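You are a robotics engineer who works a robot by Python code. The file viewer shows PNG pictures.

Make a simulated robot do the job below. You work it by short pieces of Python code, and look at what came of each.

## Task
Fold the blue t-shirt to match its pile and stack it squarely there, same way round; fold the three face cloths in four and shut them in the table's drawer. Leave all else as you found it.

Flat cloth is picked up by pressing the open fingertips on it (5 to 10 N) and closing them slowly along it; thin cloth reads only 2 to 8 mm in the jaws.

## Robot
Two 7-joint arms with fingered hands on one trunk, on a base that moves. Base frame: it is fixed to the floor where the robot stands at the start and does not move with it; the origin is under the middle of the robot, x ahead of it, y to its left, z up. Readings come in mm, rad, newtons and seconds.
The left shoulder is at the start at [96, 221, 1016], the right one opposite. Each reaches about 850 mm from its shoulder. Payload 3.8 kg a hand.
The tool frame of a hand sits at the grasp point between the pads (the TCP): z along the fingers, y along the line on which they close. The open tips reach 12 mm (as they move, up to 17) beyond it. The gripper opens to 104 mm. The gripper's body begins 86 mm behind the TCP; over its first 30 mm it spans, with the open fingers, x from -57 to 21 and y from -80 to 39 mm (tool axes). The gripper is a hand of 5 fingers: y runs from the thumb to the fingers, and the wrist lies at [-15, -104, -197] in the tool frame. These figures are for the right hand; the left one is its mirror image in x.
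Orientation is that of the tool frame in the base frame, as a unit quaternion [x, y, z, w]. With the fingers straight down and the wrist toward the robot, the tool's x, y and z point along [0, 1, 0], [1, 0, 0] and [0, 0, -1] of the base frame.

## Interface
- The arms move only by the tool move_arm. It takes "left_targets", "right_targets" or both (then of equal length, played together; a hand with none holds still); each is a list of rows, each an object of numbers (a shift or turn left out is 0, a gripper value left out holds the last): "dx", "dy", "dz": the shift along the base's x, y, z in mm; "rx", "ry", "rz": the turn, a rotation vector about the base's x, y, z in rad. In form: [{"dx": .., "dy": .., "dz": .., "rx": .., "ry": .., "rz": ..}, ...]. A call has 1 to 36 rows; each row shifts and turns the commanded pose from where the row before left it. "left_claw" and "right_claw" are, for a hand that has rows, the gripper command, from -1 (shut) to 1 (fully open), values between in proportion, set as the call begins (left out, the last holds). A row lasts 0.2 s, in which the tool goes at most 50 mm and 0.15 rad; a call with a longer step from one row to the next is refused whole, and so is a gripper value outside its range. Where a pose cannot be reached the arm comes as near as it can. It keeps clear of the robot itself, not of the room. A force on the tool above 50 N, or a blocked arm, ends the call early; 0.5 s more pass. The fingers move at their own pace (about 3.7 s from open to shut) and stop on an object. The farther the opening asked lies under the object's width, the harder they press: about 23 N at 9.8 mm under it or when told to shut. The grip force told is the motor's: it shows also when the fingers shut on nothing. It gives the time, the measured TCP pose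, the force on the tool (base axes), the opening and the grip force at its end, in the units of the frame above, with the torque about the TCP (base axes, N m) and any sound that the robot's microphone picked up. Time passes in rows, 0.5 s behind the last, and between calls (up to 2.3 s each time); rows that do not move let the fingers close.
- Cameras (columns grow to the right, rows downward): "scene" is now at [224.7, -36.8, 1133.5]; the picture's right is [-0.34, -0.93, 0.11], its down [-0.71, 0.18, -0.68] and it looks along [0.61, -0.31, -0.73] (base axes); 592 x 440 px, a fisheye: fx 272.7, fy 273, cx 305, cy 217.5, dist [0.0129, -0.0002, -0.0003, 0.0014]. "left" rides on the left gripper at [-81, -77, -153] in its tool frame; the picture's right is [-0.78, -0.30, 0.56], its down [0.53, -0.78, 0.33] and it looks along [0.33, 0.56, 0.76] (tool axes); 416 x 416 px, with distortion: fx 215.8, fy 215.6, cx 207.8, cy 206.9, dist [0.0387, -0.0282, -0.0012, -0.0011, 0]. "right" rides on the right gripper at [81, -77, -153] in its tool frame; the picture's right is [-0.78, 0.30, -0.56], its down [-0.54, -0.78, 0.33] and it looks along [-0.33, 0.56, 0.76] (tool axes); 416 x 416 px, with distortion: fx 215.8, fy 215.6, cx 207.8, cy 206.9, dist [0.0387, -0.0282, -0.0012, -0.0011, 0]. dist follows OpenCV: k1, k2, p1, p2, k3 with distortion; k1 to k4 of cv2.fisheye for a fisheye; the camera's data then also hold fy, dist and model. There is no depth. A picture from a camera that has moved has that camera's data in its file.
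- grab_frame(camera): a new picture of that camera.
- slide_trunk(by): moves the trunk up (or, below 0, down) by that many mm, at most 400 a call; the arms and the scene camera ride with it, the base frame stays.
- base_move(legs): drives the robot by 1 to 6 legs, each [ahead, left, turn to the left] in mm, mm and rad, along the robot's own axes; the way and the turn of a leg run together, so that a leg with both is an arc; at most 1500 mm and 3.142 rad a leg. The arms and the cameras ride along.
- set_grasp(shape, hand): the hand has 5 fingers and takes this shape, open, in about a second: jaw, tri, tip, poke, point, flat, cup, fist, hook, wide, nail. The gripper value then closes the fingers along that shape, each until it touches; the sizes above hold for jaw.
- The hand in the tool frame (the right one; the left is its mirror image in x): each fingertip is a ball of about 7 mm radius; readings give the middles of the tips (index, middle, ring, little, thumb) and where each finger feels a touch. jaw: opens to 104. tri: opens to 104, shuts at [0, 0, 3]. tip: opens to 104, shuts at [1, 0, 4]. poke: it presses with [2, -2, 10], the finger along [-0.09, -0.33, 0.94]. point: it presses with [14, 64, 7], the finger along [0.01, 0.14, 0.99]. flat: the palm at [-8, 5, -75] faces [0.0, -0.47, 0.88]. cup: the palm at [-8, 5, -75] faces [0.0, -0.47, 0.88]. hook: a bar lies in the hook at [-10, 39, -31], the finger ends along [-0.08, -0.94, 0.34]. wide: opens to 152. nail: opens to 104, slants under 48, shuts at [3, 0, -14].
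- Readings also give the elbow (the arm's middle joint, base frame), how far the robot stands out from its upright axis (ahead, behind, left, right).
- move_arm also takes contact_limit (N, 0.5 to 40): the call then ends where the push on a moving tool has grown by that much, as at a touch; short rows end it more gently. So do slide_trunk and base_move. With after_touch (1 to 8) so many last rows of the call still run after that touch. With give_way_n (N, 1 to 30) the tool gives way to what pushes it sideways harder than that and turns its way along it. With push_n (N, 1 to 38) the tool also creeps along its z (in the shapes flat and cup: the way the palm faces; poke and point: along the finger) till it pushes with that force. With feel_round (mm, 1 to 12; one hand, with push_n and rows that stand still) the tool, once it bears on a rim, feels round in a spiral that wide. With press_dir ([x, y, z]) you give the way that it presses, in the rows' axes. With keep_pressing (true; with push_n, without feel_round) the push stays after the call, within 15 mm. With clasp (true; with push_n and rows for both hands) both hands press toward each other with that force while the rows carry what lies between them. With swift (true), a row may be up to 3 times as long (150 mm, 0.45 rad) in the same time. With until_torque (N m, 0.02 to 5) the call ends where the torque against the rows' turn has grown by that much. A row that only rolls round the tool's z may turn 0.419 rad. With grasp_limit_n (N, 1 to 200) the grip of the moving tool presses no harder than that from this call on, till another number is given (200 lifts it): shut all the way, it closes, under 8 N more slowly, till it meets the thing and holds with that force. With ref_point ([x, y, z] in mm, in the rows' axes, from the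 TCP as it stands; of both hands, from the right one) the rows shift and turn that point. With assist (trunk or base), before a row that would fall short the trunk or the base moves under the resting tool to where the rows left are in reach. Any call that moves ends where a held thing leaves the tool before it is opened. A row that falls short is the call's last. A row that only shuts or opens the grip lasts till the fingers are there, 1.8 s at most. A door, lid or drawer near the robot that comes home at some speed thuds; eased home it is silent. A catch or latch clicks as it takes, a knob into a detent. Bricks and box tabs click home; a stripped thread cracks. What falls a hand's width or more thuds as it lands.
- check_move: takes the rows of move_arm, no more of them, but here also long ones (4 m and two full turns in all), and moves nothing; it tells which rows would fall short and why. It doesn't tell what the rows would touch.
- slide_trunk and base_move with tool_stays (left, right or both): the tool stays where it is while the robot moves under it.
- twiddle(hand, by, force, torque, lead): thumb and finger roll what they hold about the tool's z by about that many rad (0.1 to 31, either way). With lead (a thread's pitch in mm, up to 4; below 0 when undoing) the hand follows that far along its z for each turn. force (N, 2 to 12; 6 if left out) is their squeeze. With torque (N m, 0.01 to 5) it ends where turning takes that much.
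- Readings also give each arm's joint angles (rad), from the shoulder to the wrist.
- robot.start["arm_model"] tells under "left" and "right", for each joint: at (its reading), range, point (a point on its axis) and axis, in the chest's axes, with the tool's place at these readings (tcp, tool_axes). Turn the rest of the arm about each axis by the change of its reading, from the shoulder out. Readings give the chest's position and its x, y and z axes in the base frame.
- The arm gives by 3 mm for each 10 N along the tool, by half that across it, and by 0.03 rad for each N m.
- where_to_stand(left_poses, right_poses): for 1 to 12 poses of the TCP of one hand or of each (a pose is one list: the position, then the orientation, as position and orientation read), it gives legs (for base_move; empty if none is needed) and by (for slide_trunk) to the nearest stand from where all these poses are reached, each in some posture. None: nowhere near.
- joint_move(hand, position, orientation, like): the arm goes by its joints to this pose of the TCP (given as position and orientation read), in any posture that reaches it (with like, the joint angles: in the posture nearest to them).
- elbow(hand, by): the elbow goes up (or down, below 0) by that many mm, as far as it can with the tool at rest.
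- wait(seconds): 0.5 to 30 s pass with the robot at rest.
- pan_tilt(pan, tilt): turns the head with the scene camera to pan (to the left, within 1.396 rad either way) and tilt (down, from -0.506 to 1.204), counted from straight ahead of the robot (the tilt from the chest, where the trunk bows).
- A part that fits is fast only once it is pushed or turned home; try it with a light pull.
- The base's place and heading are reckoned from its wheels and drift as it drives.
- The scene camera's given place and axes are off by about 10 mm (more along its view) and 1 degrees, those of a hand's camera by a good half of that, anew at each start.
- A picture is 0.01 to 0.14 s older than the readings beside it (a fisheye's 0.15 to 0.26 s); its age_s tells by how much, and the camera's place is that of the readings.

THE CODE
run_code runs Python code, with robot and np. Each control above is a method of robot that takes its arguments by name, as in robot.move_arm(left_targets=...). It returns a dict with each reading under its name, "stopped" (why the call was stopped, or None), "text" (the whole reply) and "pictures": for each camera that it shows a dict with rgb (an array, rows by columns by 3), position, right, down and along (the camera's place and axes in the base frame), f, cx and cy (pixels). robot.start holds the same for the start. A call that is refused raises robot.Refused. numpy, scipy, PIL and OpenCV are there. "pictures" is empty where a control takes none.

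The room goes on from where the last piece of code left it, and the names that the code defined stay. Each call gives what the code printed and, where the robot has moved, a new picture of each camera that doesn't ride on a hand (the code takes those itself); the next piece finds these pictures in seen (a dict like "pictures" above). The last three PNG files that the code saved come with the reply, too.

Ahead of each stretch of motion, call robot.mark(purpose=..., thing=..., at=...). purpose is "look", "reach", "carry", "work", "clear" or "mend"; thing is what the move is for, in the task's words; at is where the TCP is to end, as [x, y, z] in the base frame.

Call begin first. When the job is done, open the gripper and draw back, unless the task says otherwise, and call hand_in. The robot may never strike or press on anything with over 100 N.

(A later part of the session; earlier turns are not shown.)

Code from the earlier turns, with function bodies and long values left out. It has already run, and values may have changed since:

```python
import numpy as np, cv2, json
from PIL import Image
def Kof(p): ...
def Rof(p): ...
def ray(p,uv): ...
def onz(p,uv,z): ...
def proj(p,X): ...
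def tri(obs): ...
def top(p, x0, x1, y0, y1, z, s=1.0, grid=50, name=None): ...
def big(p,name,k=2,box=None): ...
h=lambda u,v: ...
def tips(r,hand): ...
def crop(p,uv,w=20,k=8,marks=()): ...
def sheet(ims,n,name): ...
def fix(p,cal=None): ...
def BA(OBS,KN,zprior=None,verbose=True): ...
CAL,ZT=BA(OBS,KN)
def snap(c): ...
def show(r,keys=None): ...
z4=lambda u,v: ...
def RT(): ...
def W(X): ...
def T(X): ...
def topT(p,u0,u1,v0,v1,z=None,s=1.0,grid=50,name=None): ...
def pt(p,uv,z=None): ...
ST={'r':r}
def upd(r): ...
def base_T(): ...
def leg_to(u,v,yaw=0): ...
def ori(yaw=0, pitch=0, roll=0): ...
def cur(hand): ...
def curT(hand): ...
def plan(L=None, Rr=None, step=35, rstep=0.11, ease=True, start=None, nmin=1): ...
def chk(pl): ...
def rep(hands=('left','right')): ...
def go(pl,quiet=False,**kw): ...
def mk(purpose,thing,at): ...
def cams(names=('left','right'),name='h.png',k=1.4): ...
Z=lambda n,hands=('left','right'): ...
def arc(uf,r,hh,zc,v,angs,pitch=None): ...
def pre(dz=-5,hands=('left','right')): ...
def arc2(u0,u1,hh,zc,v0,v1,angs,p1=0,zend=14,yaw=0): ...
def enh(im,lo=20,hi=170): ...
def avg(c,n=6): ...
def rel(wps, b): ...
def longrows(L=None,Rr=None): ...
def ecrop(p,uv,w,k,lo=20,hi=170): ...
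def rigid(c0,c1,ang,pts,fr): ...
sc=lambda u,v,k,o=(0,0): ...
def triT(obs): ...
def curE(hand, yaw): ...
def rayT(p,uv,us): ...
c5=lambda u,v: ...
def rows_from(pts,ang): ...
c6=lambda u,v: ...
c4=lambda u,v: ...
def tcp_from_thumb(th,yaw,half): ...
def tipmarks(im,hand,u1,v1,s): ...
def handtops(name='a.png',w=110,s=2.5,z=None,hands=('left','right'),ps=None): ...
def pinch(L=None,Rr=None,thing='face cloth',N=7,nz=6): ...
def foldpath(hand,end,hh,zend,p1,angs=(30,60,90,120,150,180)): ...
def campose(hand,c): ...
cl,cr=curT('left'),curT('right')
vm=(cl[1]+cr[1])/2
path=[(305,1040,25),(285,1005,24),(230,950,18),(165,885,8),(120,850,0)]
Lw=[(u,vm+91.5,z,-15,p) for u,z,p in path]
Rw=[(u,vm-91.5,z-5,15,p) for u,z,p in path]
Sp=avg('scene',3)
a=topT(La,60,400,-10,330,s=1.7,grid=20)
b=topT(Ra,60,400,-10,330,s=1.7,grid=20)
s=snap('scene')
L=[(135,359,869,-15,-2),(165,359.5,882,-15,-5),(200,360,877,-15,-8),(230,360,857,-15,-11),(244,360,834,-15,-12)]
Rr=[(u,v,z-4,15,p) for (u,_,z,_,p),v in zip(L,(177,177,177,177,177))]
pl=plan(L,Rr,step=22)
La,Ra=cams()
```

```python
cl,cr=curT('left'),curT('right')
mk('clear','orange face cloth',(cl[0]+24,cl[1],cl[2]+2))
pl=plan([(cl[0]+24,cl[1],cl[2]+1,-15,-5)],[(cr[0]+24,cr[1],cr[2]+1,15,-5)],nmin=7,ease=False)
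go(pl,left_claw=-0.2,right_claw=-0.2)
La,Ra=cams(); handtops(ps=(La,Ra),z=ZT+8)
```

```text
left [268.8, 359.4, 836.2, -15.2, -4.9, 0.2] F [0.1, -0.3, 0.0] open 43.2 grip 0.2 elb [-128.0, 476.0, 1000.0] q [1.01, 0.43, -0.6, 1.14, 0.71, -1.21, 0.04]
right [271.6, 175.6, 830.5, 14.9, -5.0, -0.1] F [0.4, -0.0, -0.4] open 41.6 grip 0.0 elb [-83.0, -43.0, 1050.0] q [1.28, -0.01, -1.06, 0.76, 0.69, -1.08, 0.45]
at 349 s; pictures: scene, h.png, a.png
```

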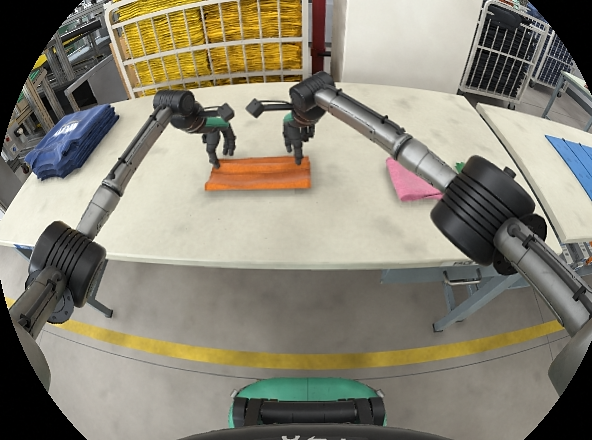

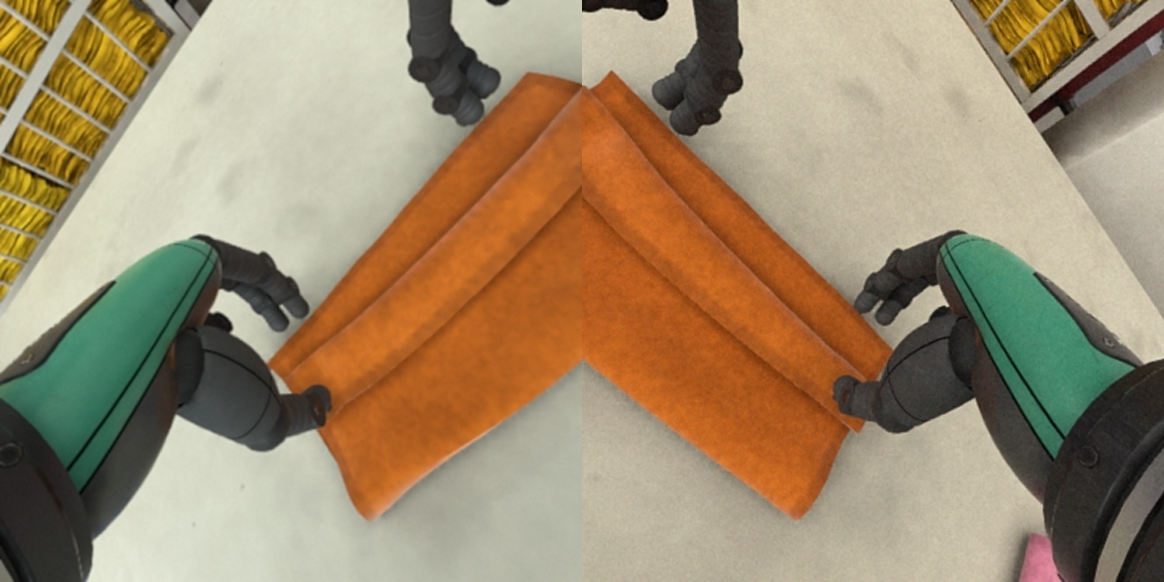

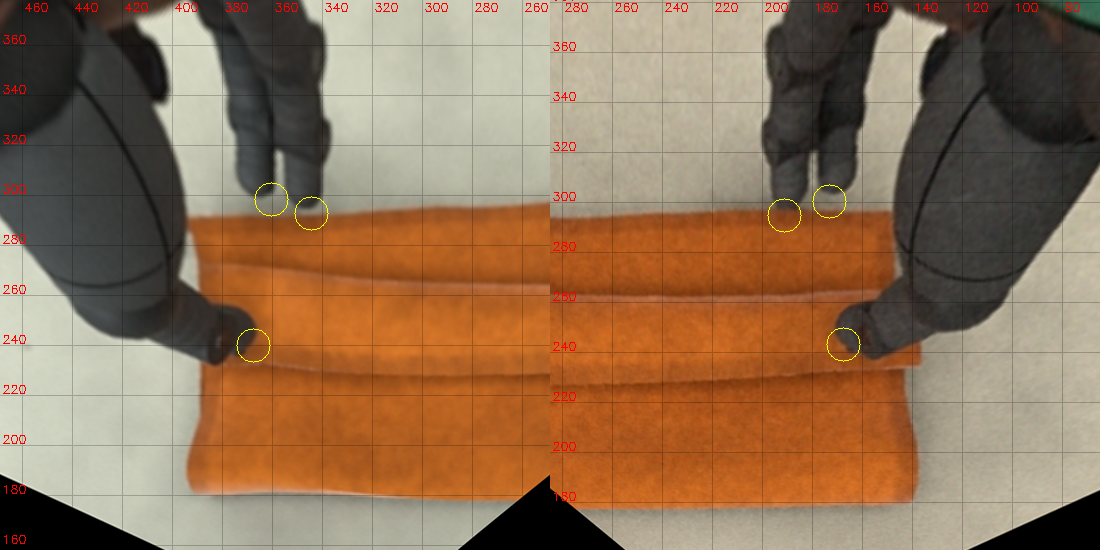

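```python
La,Ra=avg('left',4),avg('right',4)
a=cv2.resize(La['rgb'][220:340,160:280],None,fx=5,fy=5,interpolation=cv2.INTER_CUBIC)
b=cv2.resize(Ra['rgb'][220:340,136:256],None,fx=5,fy=5,interpolation=cv2.INTER_CUBIC)
Image.fromarray(np.hstack([a,b]).astype(np.uint8)).save('a.png')
a=cv2.resize(La['rgb'][30:150,296:416],None,fx=5,fy=5,interpolation=cv2.INTER_CUBIC)
b=cv2.resize(Ra['rgb'][30:150,0:120],None,fx=5,fy=5,interpolation=cv2.INTER_CUBIC)
Image.fromarray(np.hstack([a,b]).astype(np.uint8)).save('b.png')
s=avg('scene',4); big(s,'s.png',8,(195,135,325,205))
print([l for l in ST['r']['text'].split('\n') if 'touch' in l or 'feel' in l])
print(ST['r'].keys())
```

```text
[]
dict_keys(['stopped', 'text', 't', 'left_position', 'left_orientation', 'left_force', 'left_moment', 'left_opening', 'left_finger_force', 'left_shape', 'left_fingertips', 'left_joint angles', 'left_elbow', 'right_position', 'right_orientation', 'right_force', 'right_moment', 'right_opening', 'right_finger_force', 'right_shape', 'right_fingertips', 'right_joint angles', 'right_elbow', "left joints allow a turn about the tool's z of", "right joints allow a turn about the tool's z of", 'trunk travel left (down, up)', 'robot x, y, heading', 'stands out', 'chest position', 'chest axes', 'head pan, tilt', 'pictures'])
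at 349 s; pictures: a.png, b.png, s.png
```

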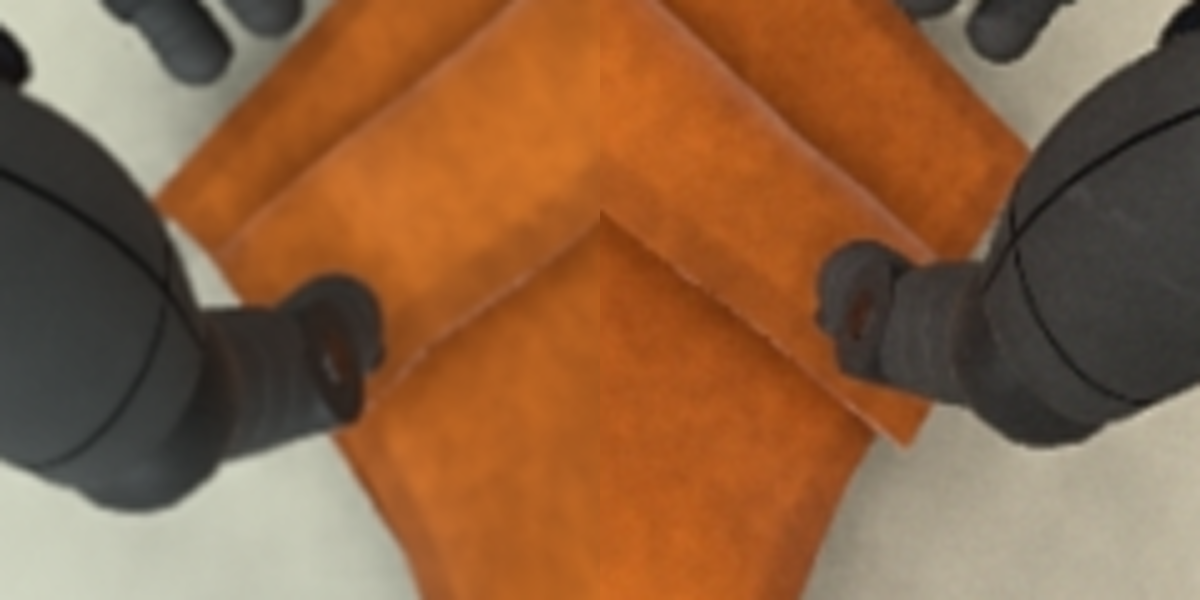

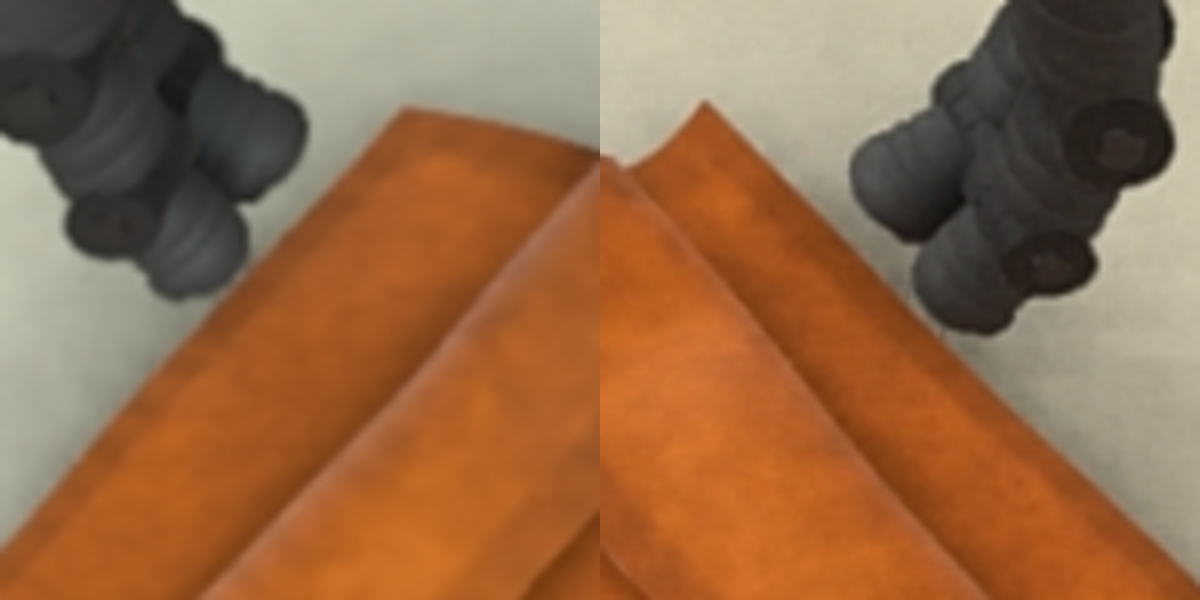

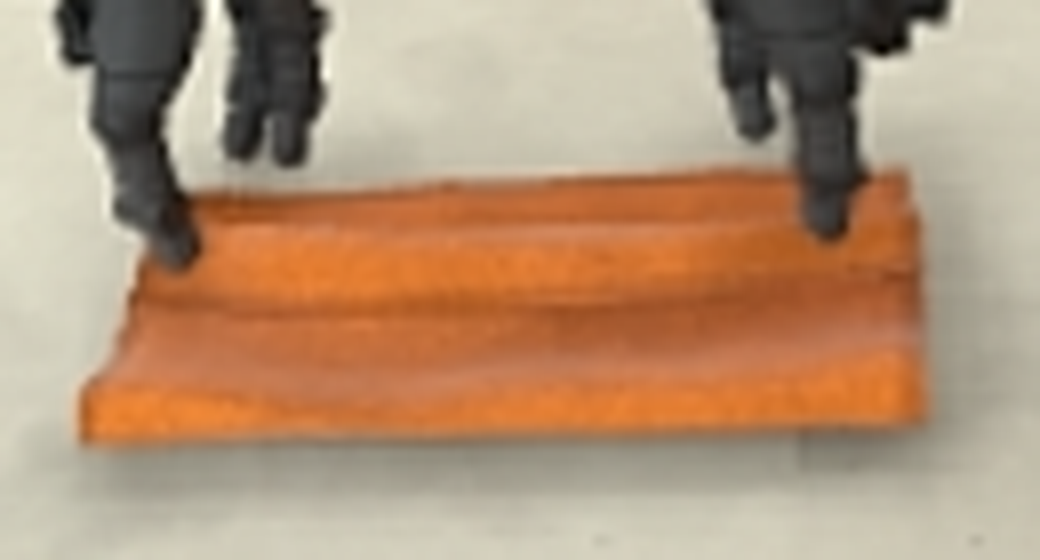

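```python
print(triT([(fix(Ra),(197.6,309.4)),(fix(s),(309.75,169))]))
for nm,p in(('s',s),('L',La),('R',Ra)): print(nm,T(fix(p)['position']).round(0))
# lip edge seen by each camera, projected at several heights
for z in (ZT+6,ZT+10,ZT+14,ZT+18,ZT+22):
    print(round(z-ZT),'scene',np.round(pt(s,[(195+200/8,135+306/8),(195+330/8,135+318/8),(195+560/8,135+306/8),(195+820/8,135+280/8)],z)[:,:2]).tolist())
    print('   L',np.round(pt(La,[(160+400/5,220+372/5),(160+590/5,220+236/5)],z)[:,:2]).tolist(),'R',np.round(pt(Ra,[(136+10/5,220+220/5),(136+200/5,220+360/5)],z)[:,:2]).tolist())
for k in('left','right'): print(k,np.round([T(x) for x in tips(ST['r'],k)]).tolist())
```

```text
(array([233., 143., 821.]), array([0.6, 0.6]))
s [-245.  151. 1253.]
L [191. 297. 996.]
R [ 191.  237. 1001.]
6 scene [[238.0, 365.0], [230.0, 321.0], [233.0, 250.0], [243.0, 172.0]]
   L [[233.0, 372.0], [228.0, 331.0]] R [[230.0, 205.0], [234.0, 162.0]]
10 scene [[233.0, 363.0], [226.0, 320.0], [229.0, 249.0], [239.0, 172.0]]
   L [[232.0, 370.0], [227.0, 330.0]] R [[229.0, 206.0], [233.0, 164.0]]
14 scene [[229.0, 361.0], [222.0, 318.0], [224.0, 248.0], [234.0, 172.0]]
   L [[231.0, 369.0], [226.0, 329.0]] R [[228.0, 206.0], [232.0, 166.0]]
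18 scene [[225.0, 359.0], [217.0, 317.0], [220.0, 248.0], [230.0, 172.0]]
   L [[230.0, 367.0], [226.0, 329.0]] R [[228.0, 207.0], [232.0, 167.0]]
22 scene [[220.0, 357.0], [213.0, 315.0], [216.0, 247.0], [225.0, 172.0]]
   L [[229.0, 366.0], [225.0, 328.0]] R [[227.0, 208.0], [231.0, 169.0]]
left [[293.0, 344.0, 830.0], [298.0, 360.0, 831.0], [273.0, 384.0, 893.0], [275.0, 396.0, 898.0], [240.0, 368.0, 837.0]]
right [[295.0, 191.0, 824.0], [300.0, 173.0, 825.0], [276.0, 151.0, 887.0], [279.0, 139.0, 893.0], [243.0, 167.0, 830.0]]
at 349 s; pictures: none, as the robot has not moved
```

```python
L=[(265,359,830,-15,0),(275,359,828.5,-15,0),(300,359,828.5,-15,0),(322,359,830,-15,0),(334,359,850,-15,0)]
Rr=[(u+2,176,z-5,15,p) for (u,_,z,_,p) in L]
pl=plan(L,Rr,step=9,rstep=0.06,ease=False)
chk(pl)
mk('mend','orange face cloth',L[-1])
go(pl)
La,Ra=cams(); handtops(ps=(La,Ra),z=ZT+8,w=160,s=1.8)
```

```text
right hand would fall short: row 8, 9 (row 8: the arm is stretched; short by 8.0 mm and 0.0 rad; the last pose is in reach with the trunk moved by -150.0 mm; with assist the robot looks for a place from which the rows are in reach)
left [321.0, 359.1, 829.6, -14.7, -0.0, -0.3] F [-0.0, -0.3, -0.2] open 43.2 grip 0.0 elb [-103.0, 445.0, 1021.0] q [1.13, 0.32, -0.6, 0.83, 0.71, -1.02, -0.08]
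right [314.2, 176.3, 824.0, 14.8, -0.2, 0.0] F [0.3, -0.2, -0.2] open 41.6 grip 0.0 elb [-86.0, 33.0, 1097.0] q [1.44, -0.28, -1.08, 0.14, 0.86, -0.76, 0.21]
['right hand out of reach, approached as far as the arm can: row 8 (row 8: the arm is stretched; short by 8.0 mm and 0.0 rad)']
at 352 s; pictures: scene, h.png, a.png
```

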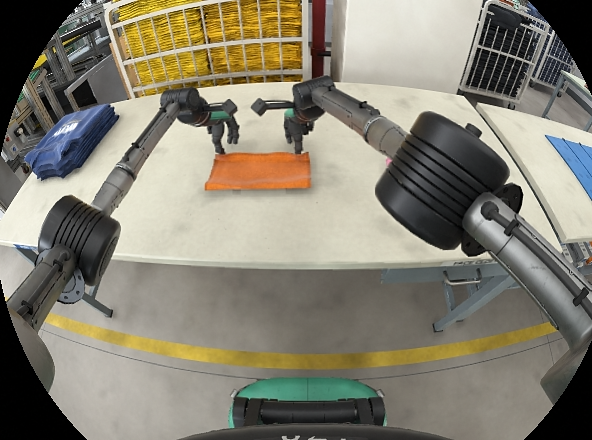

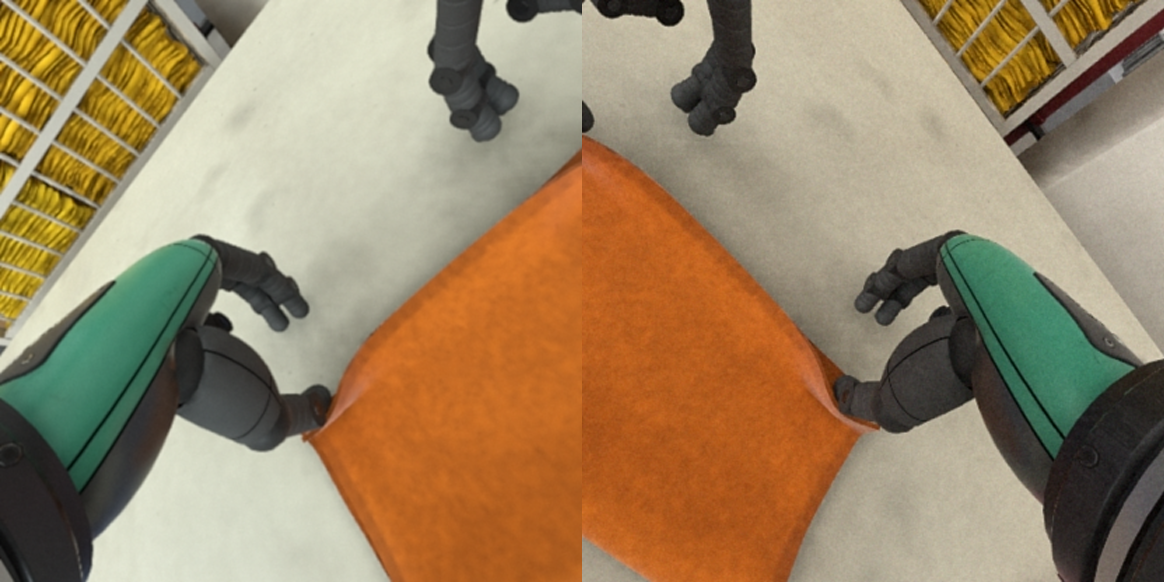

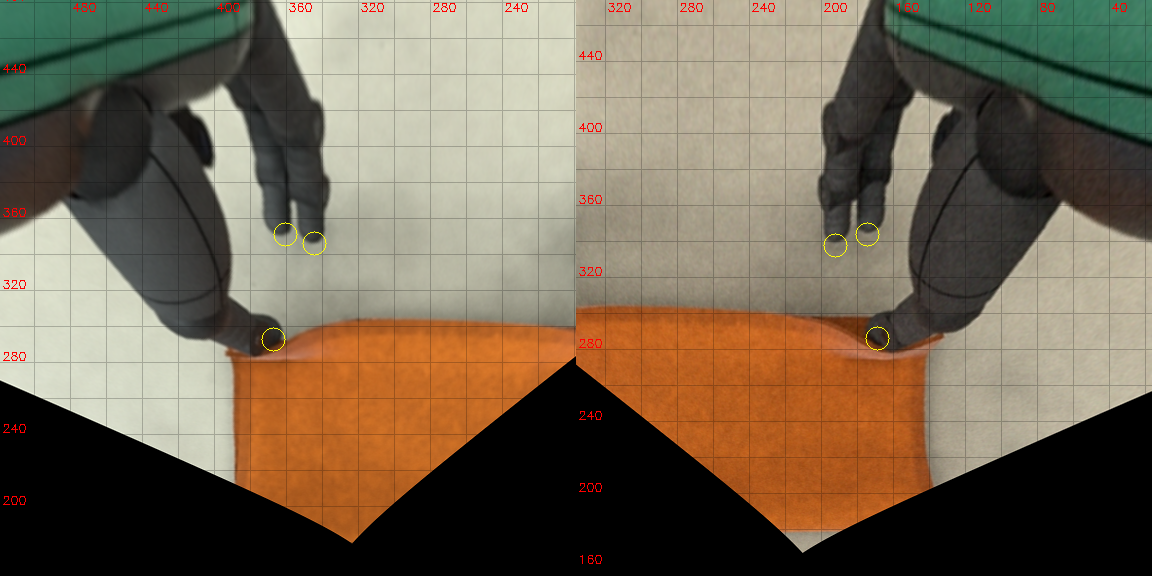

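```python
L=[(334,359,836,-15,8),(344,362,862,-18,12),(310,380,895,-35,10),(230,405,900,-65,4),(166,415,885,-88,0)]
Rr=[(328,176,832,15,10),(338,172,858,15,15),(300,130,900,15,15),(180,20,930,15,15),(50,-70,935,15,15)]
pl=plan(L,Rr,step=35,rstep=0.12)
print(len(pl['left_targets'])); chk(pl)
```

```text
17
every row is in reach
at 352 s; pictures: scene
```

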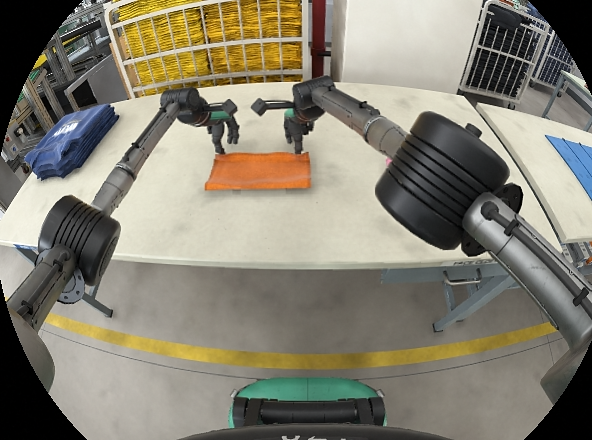

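```python
mk('clear','orange face cloth',L[-1])
go(pl)
mk('reach','orange face cloth',(240,362,885))
upd(robot.base_move(legs=[leg_to(-325,100,0)])); rep(); print(base_T())
s=avg('scene',3); La=avg('left',3); Ra=snap('right')
a=topT(s,120,360,100,440,z=ZT+8,s=2,grid=20); b=topT(La,120,360,100,440,z=ZT+8,s=2,grid=20)
b=tipmarks(b,'left',360,440,2)
Image.fromarray(np.hstack([a,b])).save('a.png'); cams()
```

```text
left [165.6, 415.3, 885.5, -88.2, -0.0, 0.0] F [-0.1, -0.2, 0.0] open 43.2 grip 0.1 elb [-147.0, 532.0, 1024.0] q [1.03, 0.64, -0.51, 1.13, 1.45, -1.68, -1.32]
right [48.8, -68.5, 935.3, 15.0, 15.1, 0.1] F [-0.9, 0.1, 0.0] open 41.6 grip 0.1 elb [-317.0, -362.0, 1138.0] q [0.87, 1.52, -0.95, 2.44, 0.67, -0.81, 0.98]
left [240.9, 362.9, 885.5, -88.1, -0.0, 0.0] F [0.1, -0.3, 0.0] open 43.2 grip 0.1 elb [-71.0, 479.0, 1024.0] q [1.03, 0.64, -0.51, 1.13, 1.45, -1.68, -1.32]
right [124.7, -120.4, 935.3, 15.2, 15.1, 0.1] F [-0.7, 0.1, -0.1] open 41.6 grip 0.0 elb [-240.0, -415.0, 1138.0] q [0.87, 1.52, -0.95, 2.44, 0.67, -0.81, 0.98]
(np.float64(-325.7), np.float64(95.7), np.float64(0.003))
at 358 s; pictures: scene, a.png, h.png
```

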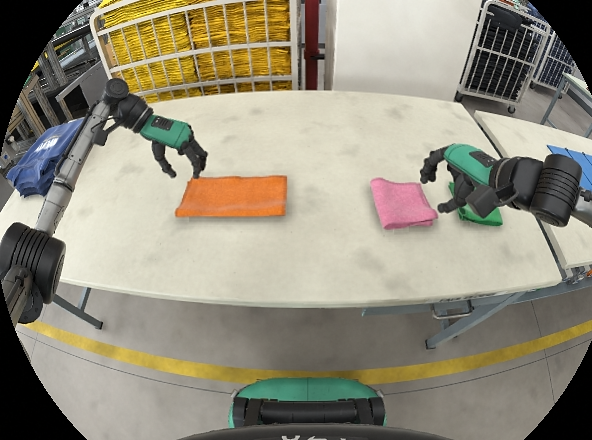

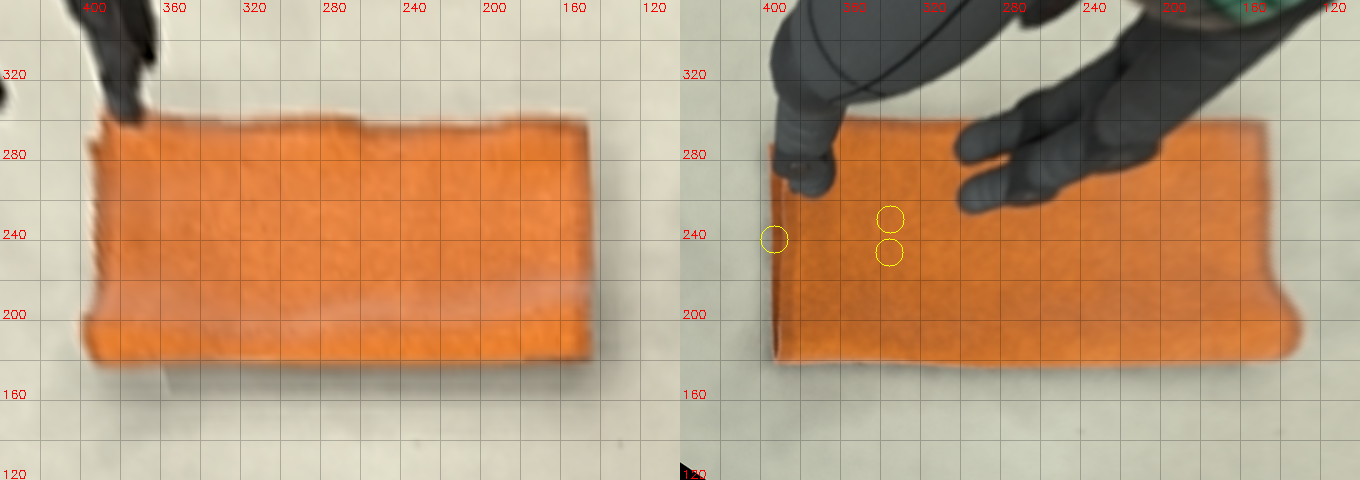

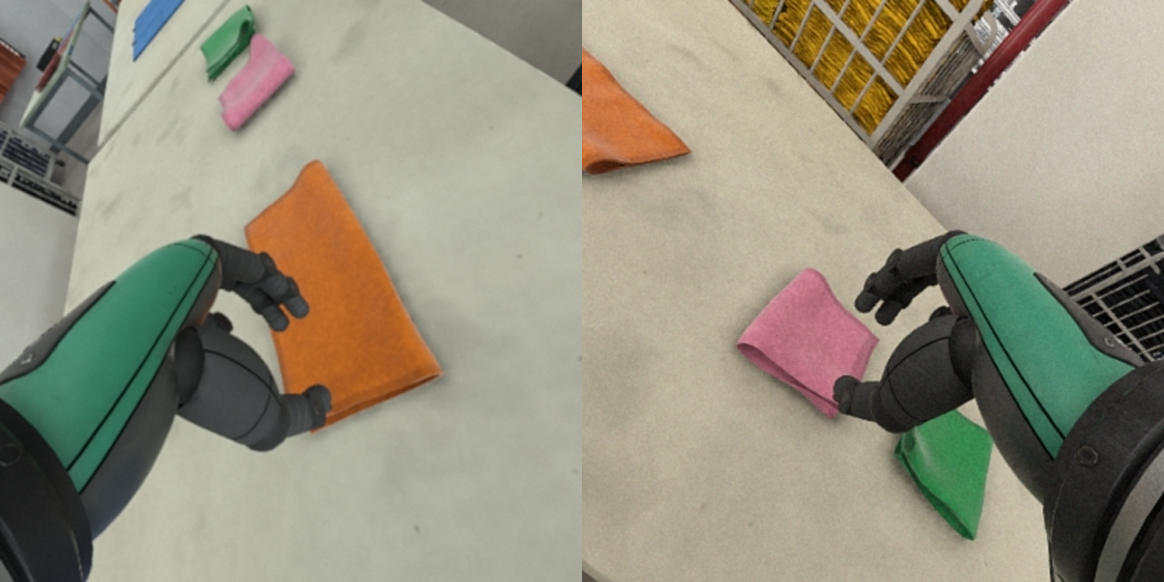

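```python
P=[(241,355,850,-89,0.5),(241,354,830,-89,0.5)]
chk(longrows(P+[(241,290,885,-89,-8),(241,205,843,-89,-15),(241,160,870,-89,-5)]))
pinch(L=P,thing='orange face cloth')
s=avg('scene',3); La=avg('left',3)
a=topT(s,120,360,100,440,z=ZT+8,s=2,grid=20); b=topT(La,120,360,100,440,z=ZT+8,s=2,grid=20)
b=tipmarks(b,'left',360,440,2)
Image.fromarray(np.hstack([a,b])).save('a.png'); big(La,'h.png',2)
```

```text
every row is in reach
left [242.0, 352.9, 818.6, -88.9, 0.4, 0.1] F [-0.9, 0.1, 8.1] open 40.1 grip 0.0 elb [-75.0, 465.0, 1005.0] q [0.96, 0.58, -0.53, 1.03, 1.42, -1.58, -1.44]
left [242.5, 353.5, 819.2, -88.9, 0.6, 0.2] F [0.5, -0.6, 7.0] open 0.0 grip 23.4 elb [-74.0, 466.0, 1005.0] q [0.96, 0.58, -0.52, 1.03, 1.42, -1.59, -1.44]
left gap [14.8 17.4] x [-8.6  7.5  0.4]
at 364 s; pictures: scene, a.png, h.png
```

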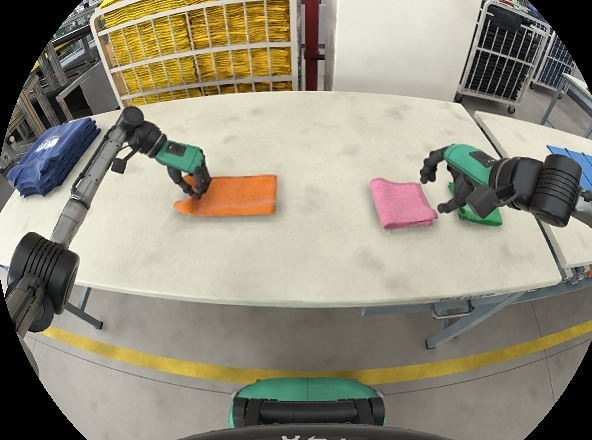

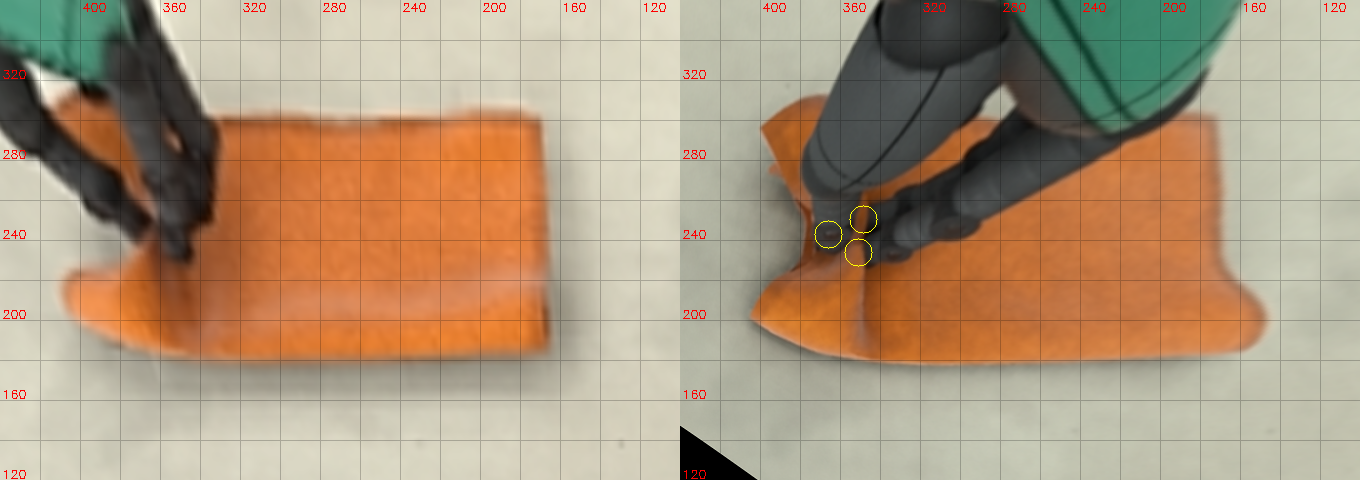

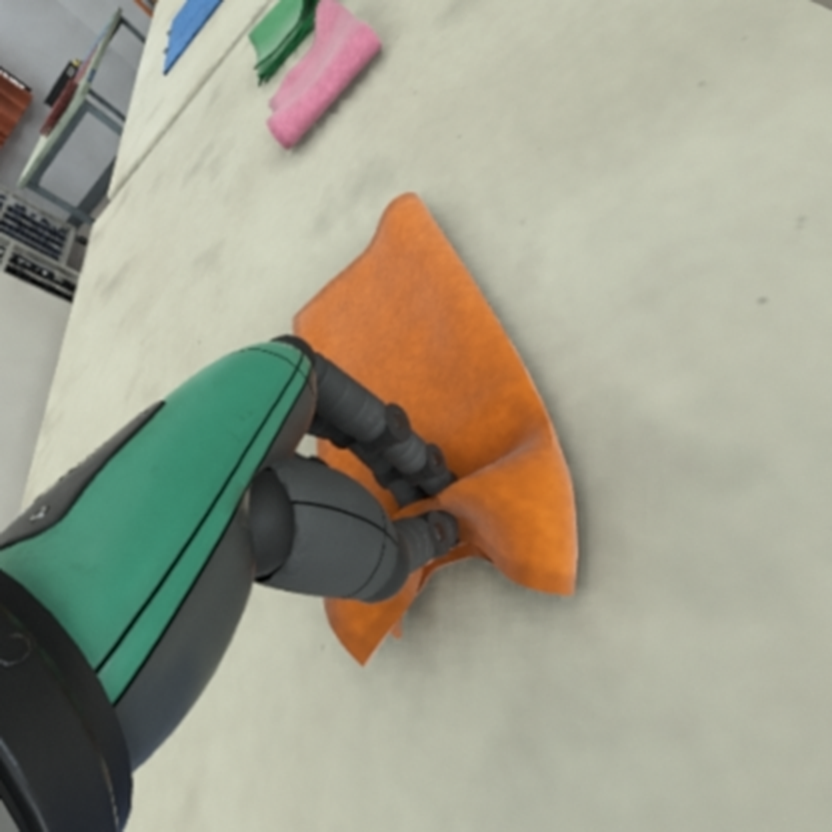

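```python
P=foldpath('left',(244,236,-89),58,27,-15)
pl=plan(P,None,step=22,start=pre(hands=['left']))
mk('work','orange face cloth',P[-1])
go(pl)
def look1(hand='left',box=(120,360,100,440),z=8):
    global s,Ha
    s=avg('scene',3); Ha=avg(hand,3)
    a=topT(s,*box,z=ZT+z,s=2,grid=20); b=topT(Ha,*box,z=ZT+z,s=2,grid=20)
    b=tipmarks(b,hand,box[1],box[3],2)
    Image.fromarray(np.hstack([a,b])).save('a.png'); big(Ha,'h.png',2)
look1()
```

```text
left [242.9, 237.3, 847.0, -89.1, -14.9, -0.5] F [0.2, -1.1, -0.1] open 0.0 grip 23.0 elb [-42.0, 414.0, 1011.0] q [1.07, 0.4, -0.73, 1.21, 1.16, -1.61, -1.04]
at 367 s; pictures: scene, a.png, h.png
```

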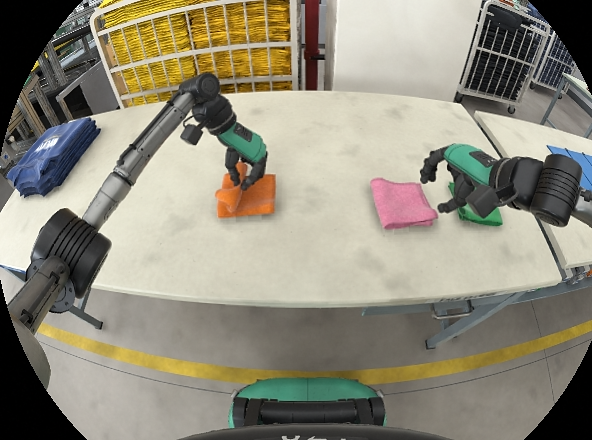

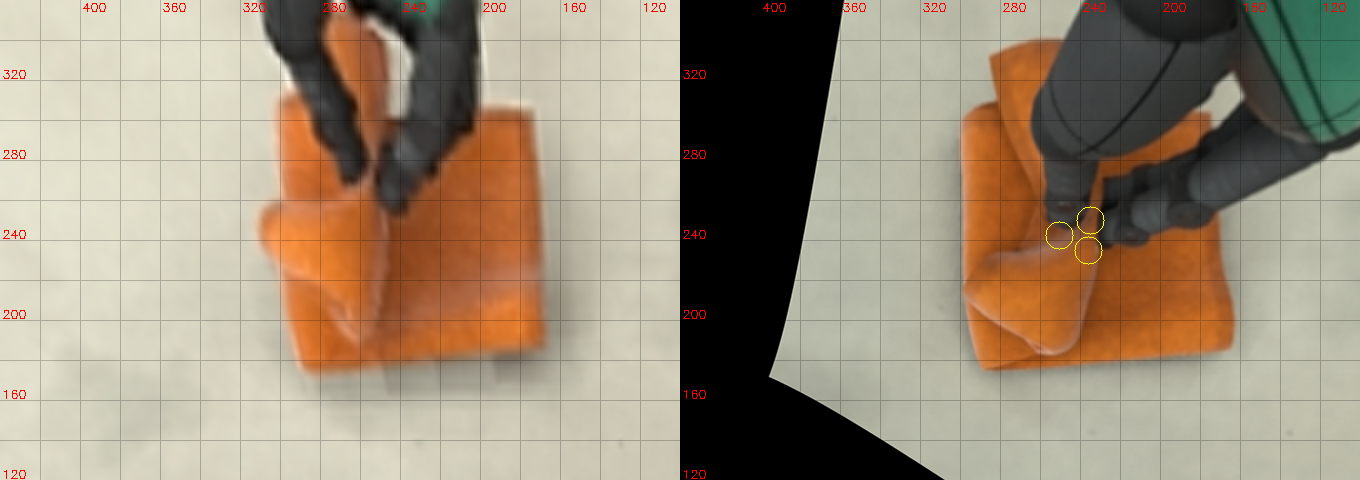

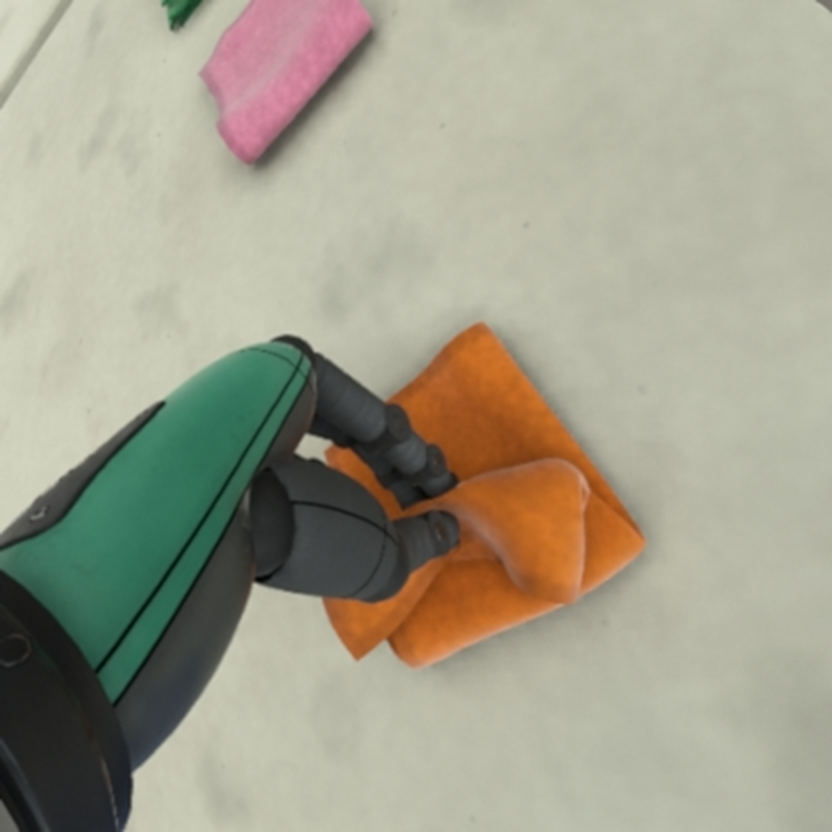

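```python
c=curT('left')
mk('clear','orange face cloth',(c[0],c[1]-47,c[2]+30))
go(plan([(c[0]+1,c[1]-25,c[2],-89,-6)],None,nmin=8,ease=False),left_claw=-0.05)
look1()
```

```text
left [243.7, 211.9, 846.5, -89.0, -6.3, 0.2] F [0.1, -0.6, -0.3] open 49.5 grip 0.2 elb [-47.0, 410.0, 1000.0] q [1.03, 0.39, -0.67, 1.21, 1.23, -1.55, -1.08]
at 369 s; pictures: scene, a.png, h.png
```

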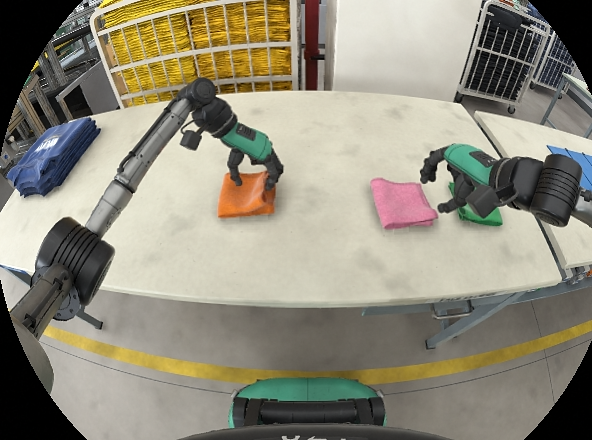

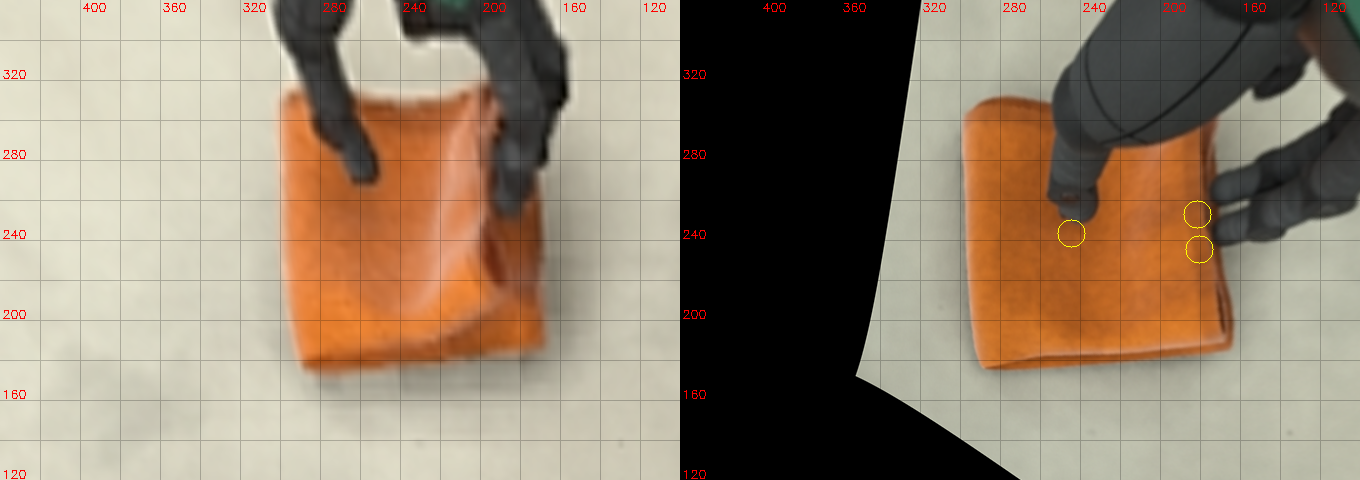

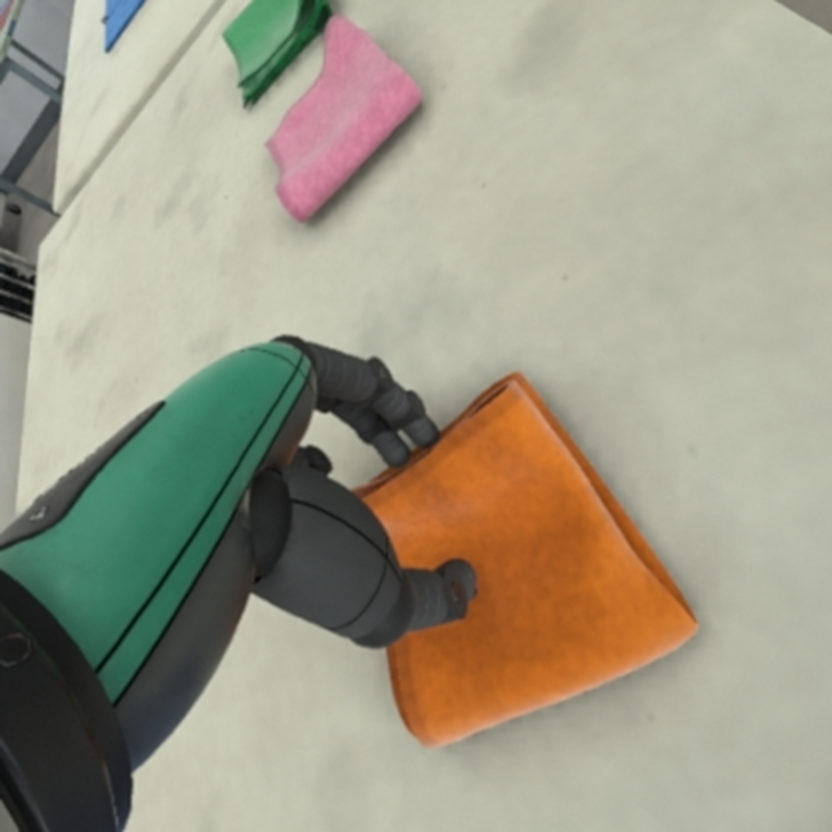

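```python
P=[(244,196,848,-89,-3),(244,186,862,-85,0),(243,195,885,-65,0),(243,220,892,-30,0),(243,233,885,3,0.5)]
pl=plan(P,None,step=25,rstep=0.13); chk(pl)
mk('reach','orange face cloth',P[-1])
go(pl,left_claw=64/52-1)
look1(z=14)
```

```text
every row is in reach
left [243.5, 233.3, 885.4, 3.0, 0.7, -0.2] F [0.1, -0.3, 0.0] open 61.8 grip 0.1 elb [-101.0, 430.0, 950.0] q [0.75, 0.45, -0.59, 1.83, 0.32, -1.55, 0.68]
at 373 s; pictures: scene, a.png, h.png
```

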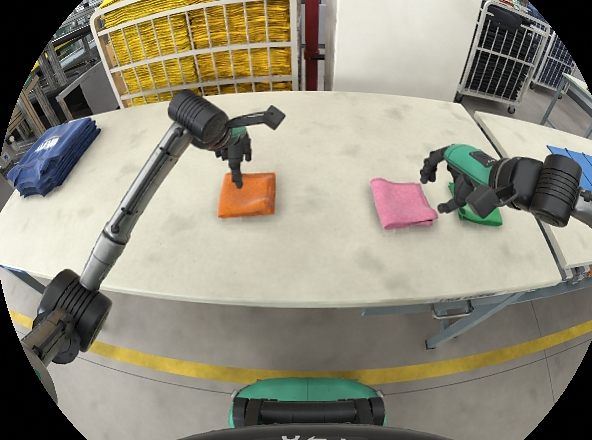

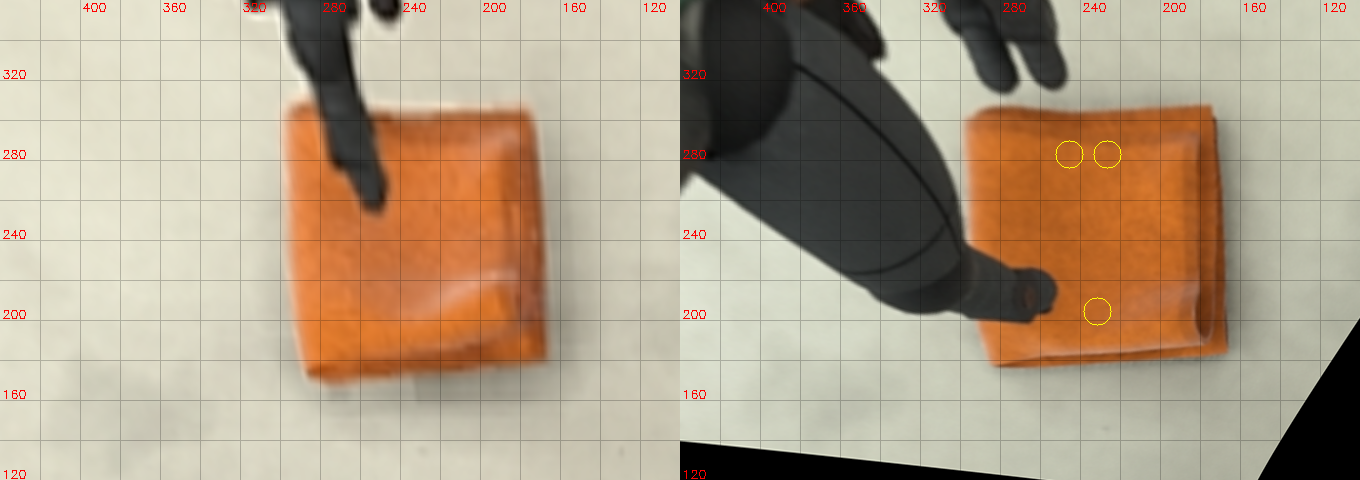

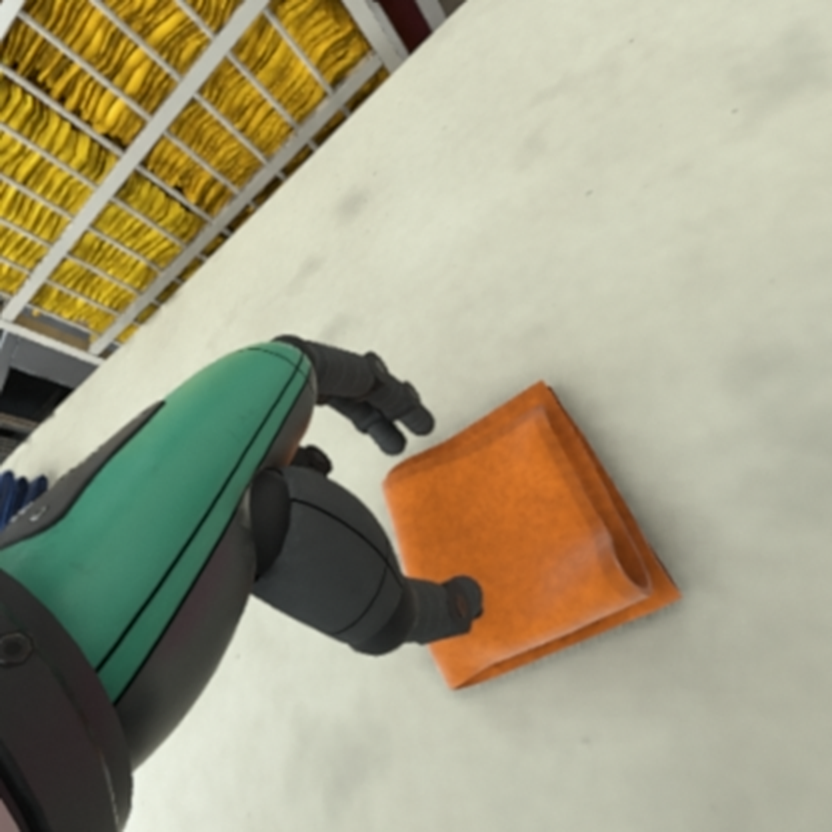

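```python
pinch(L=[(241,235,860,3,0.5),(240,235,836,3,0.5)],thing='orange face cloth',N=8,nz=6)
look1(z=14)
```

```text
left [240.1, 235.3, 822.4, 2.8, 1.0, 0.3] F [0.4, 0.1, 6.2] open 63.0 grip 0.1 elb [-125.0, 432.0, 934.0] q [0.65, 0.46, -0.63, 1.77, 0.25, -1.4, 0.7]
left [240.4, 234.3, 822.4, 2.8, 0.6, 0.2] F [0.2, -1.0, 7.7] open 0.3 grip 23.3 elb [-124.0, 431.0, 934.0] q [0.65, 0.46, -0.62, 1.77, 0.26, -1.4, 0.7]
left gap [20.2 22.6] x [-8.8 10.7  0.6]
at 380 s; pictures: scene, a.png, h.png
```

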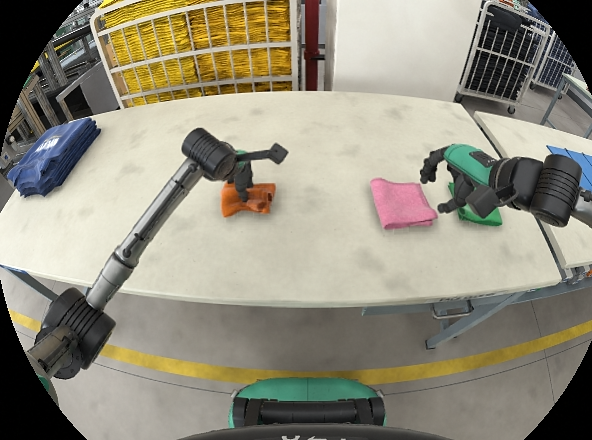

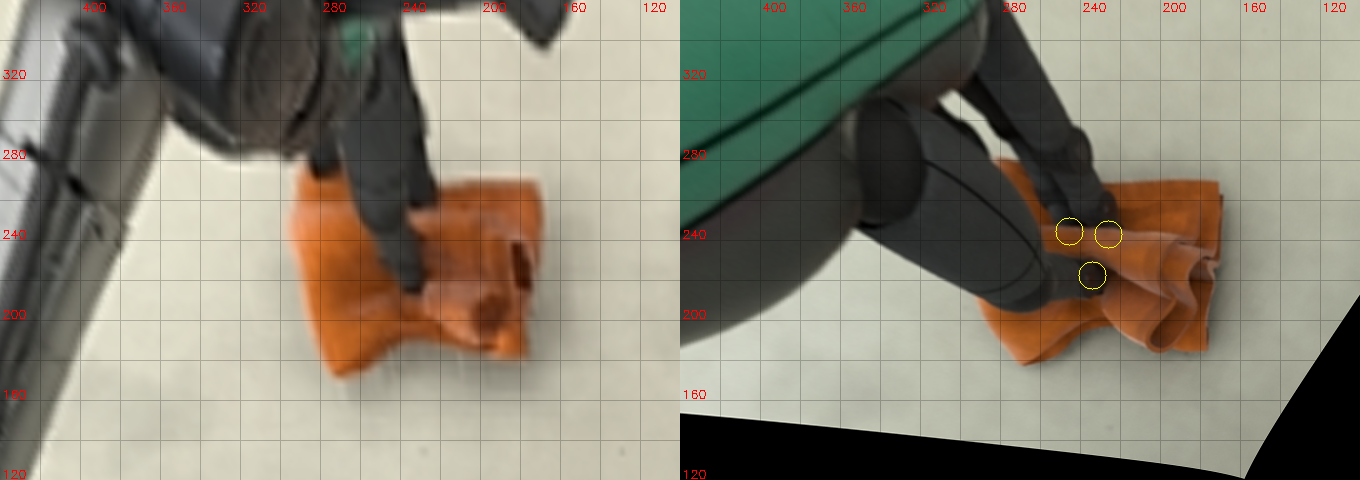

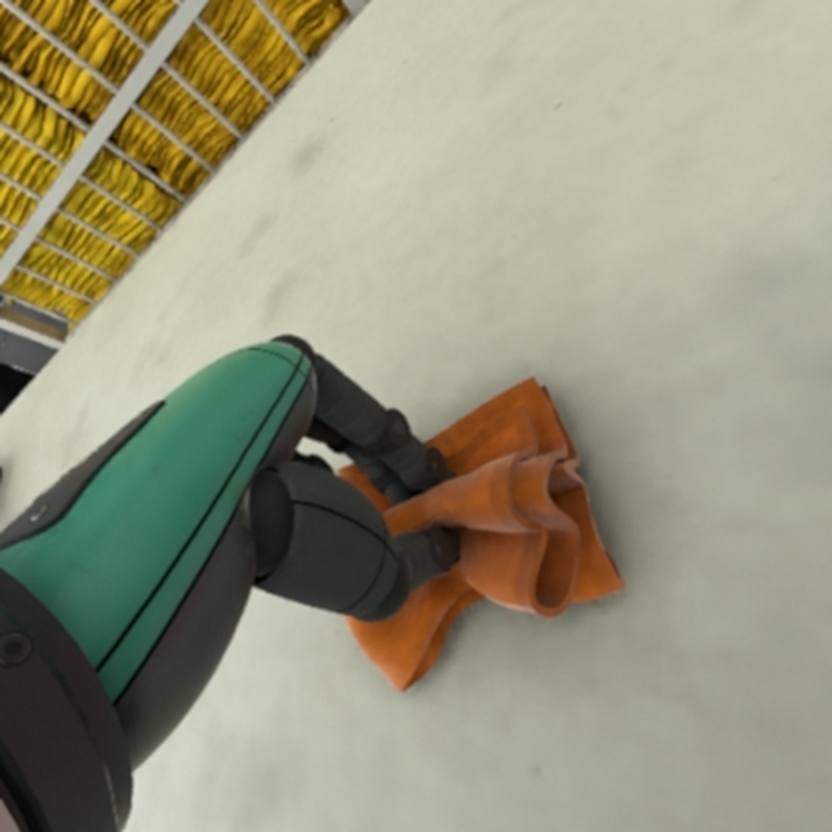

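```python
mk('carry','orange face cloth',(238,233,900))
go(plan([(238,233,900,3,0.5)],None,step=14,start=pre(hands=['left'])))
look1(z=75); Ra=avg('right',3); big(Ra,'b.png',4,(0,0,200,200))
f=np.array(ST['r']['left_fingertips']); print((f[:2,1]-f[4,1]))
```

```text
left [237.5, 234.6, 900.1, 2.8, 0.4, 0.3] F [-0.1, -0.3, -0.3] open 0.0 grip 22.6 elb [-99.0, 429.0, 952.0] q [0.76, 0.45, -0.57, 1.86, 0.33, -1.6, 0.67]
[20.9 22.7]
at 382 s; pictures: scene, a.png, h.png, b.png
```

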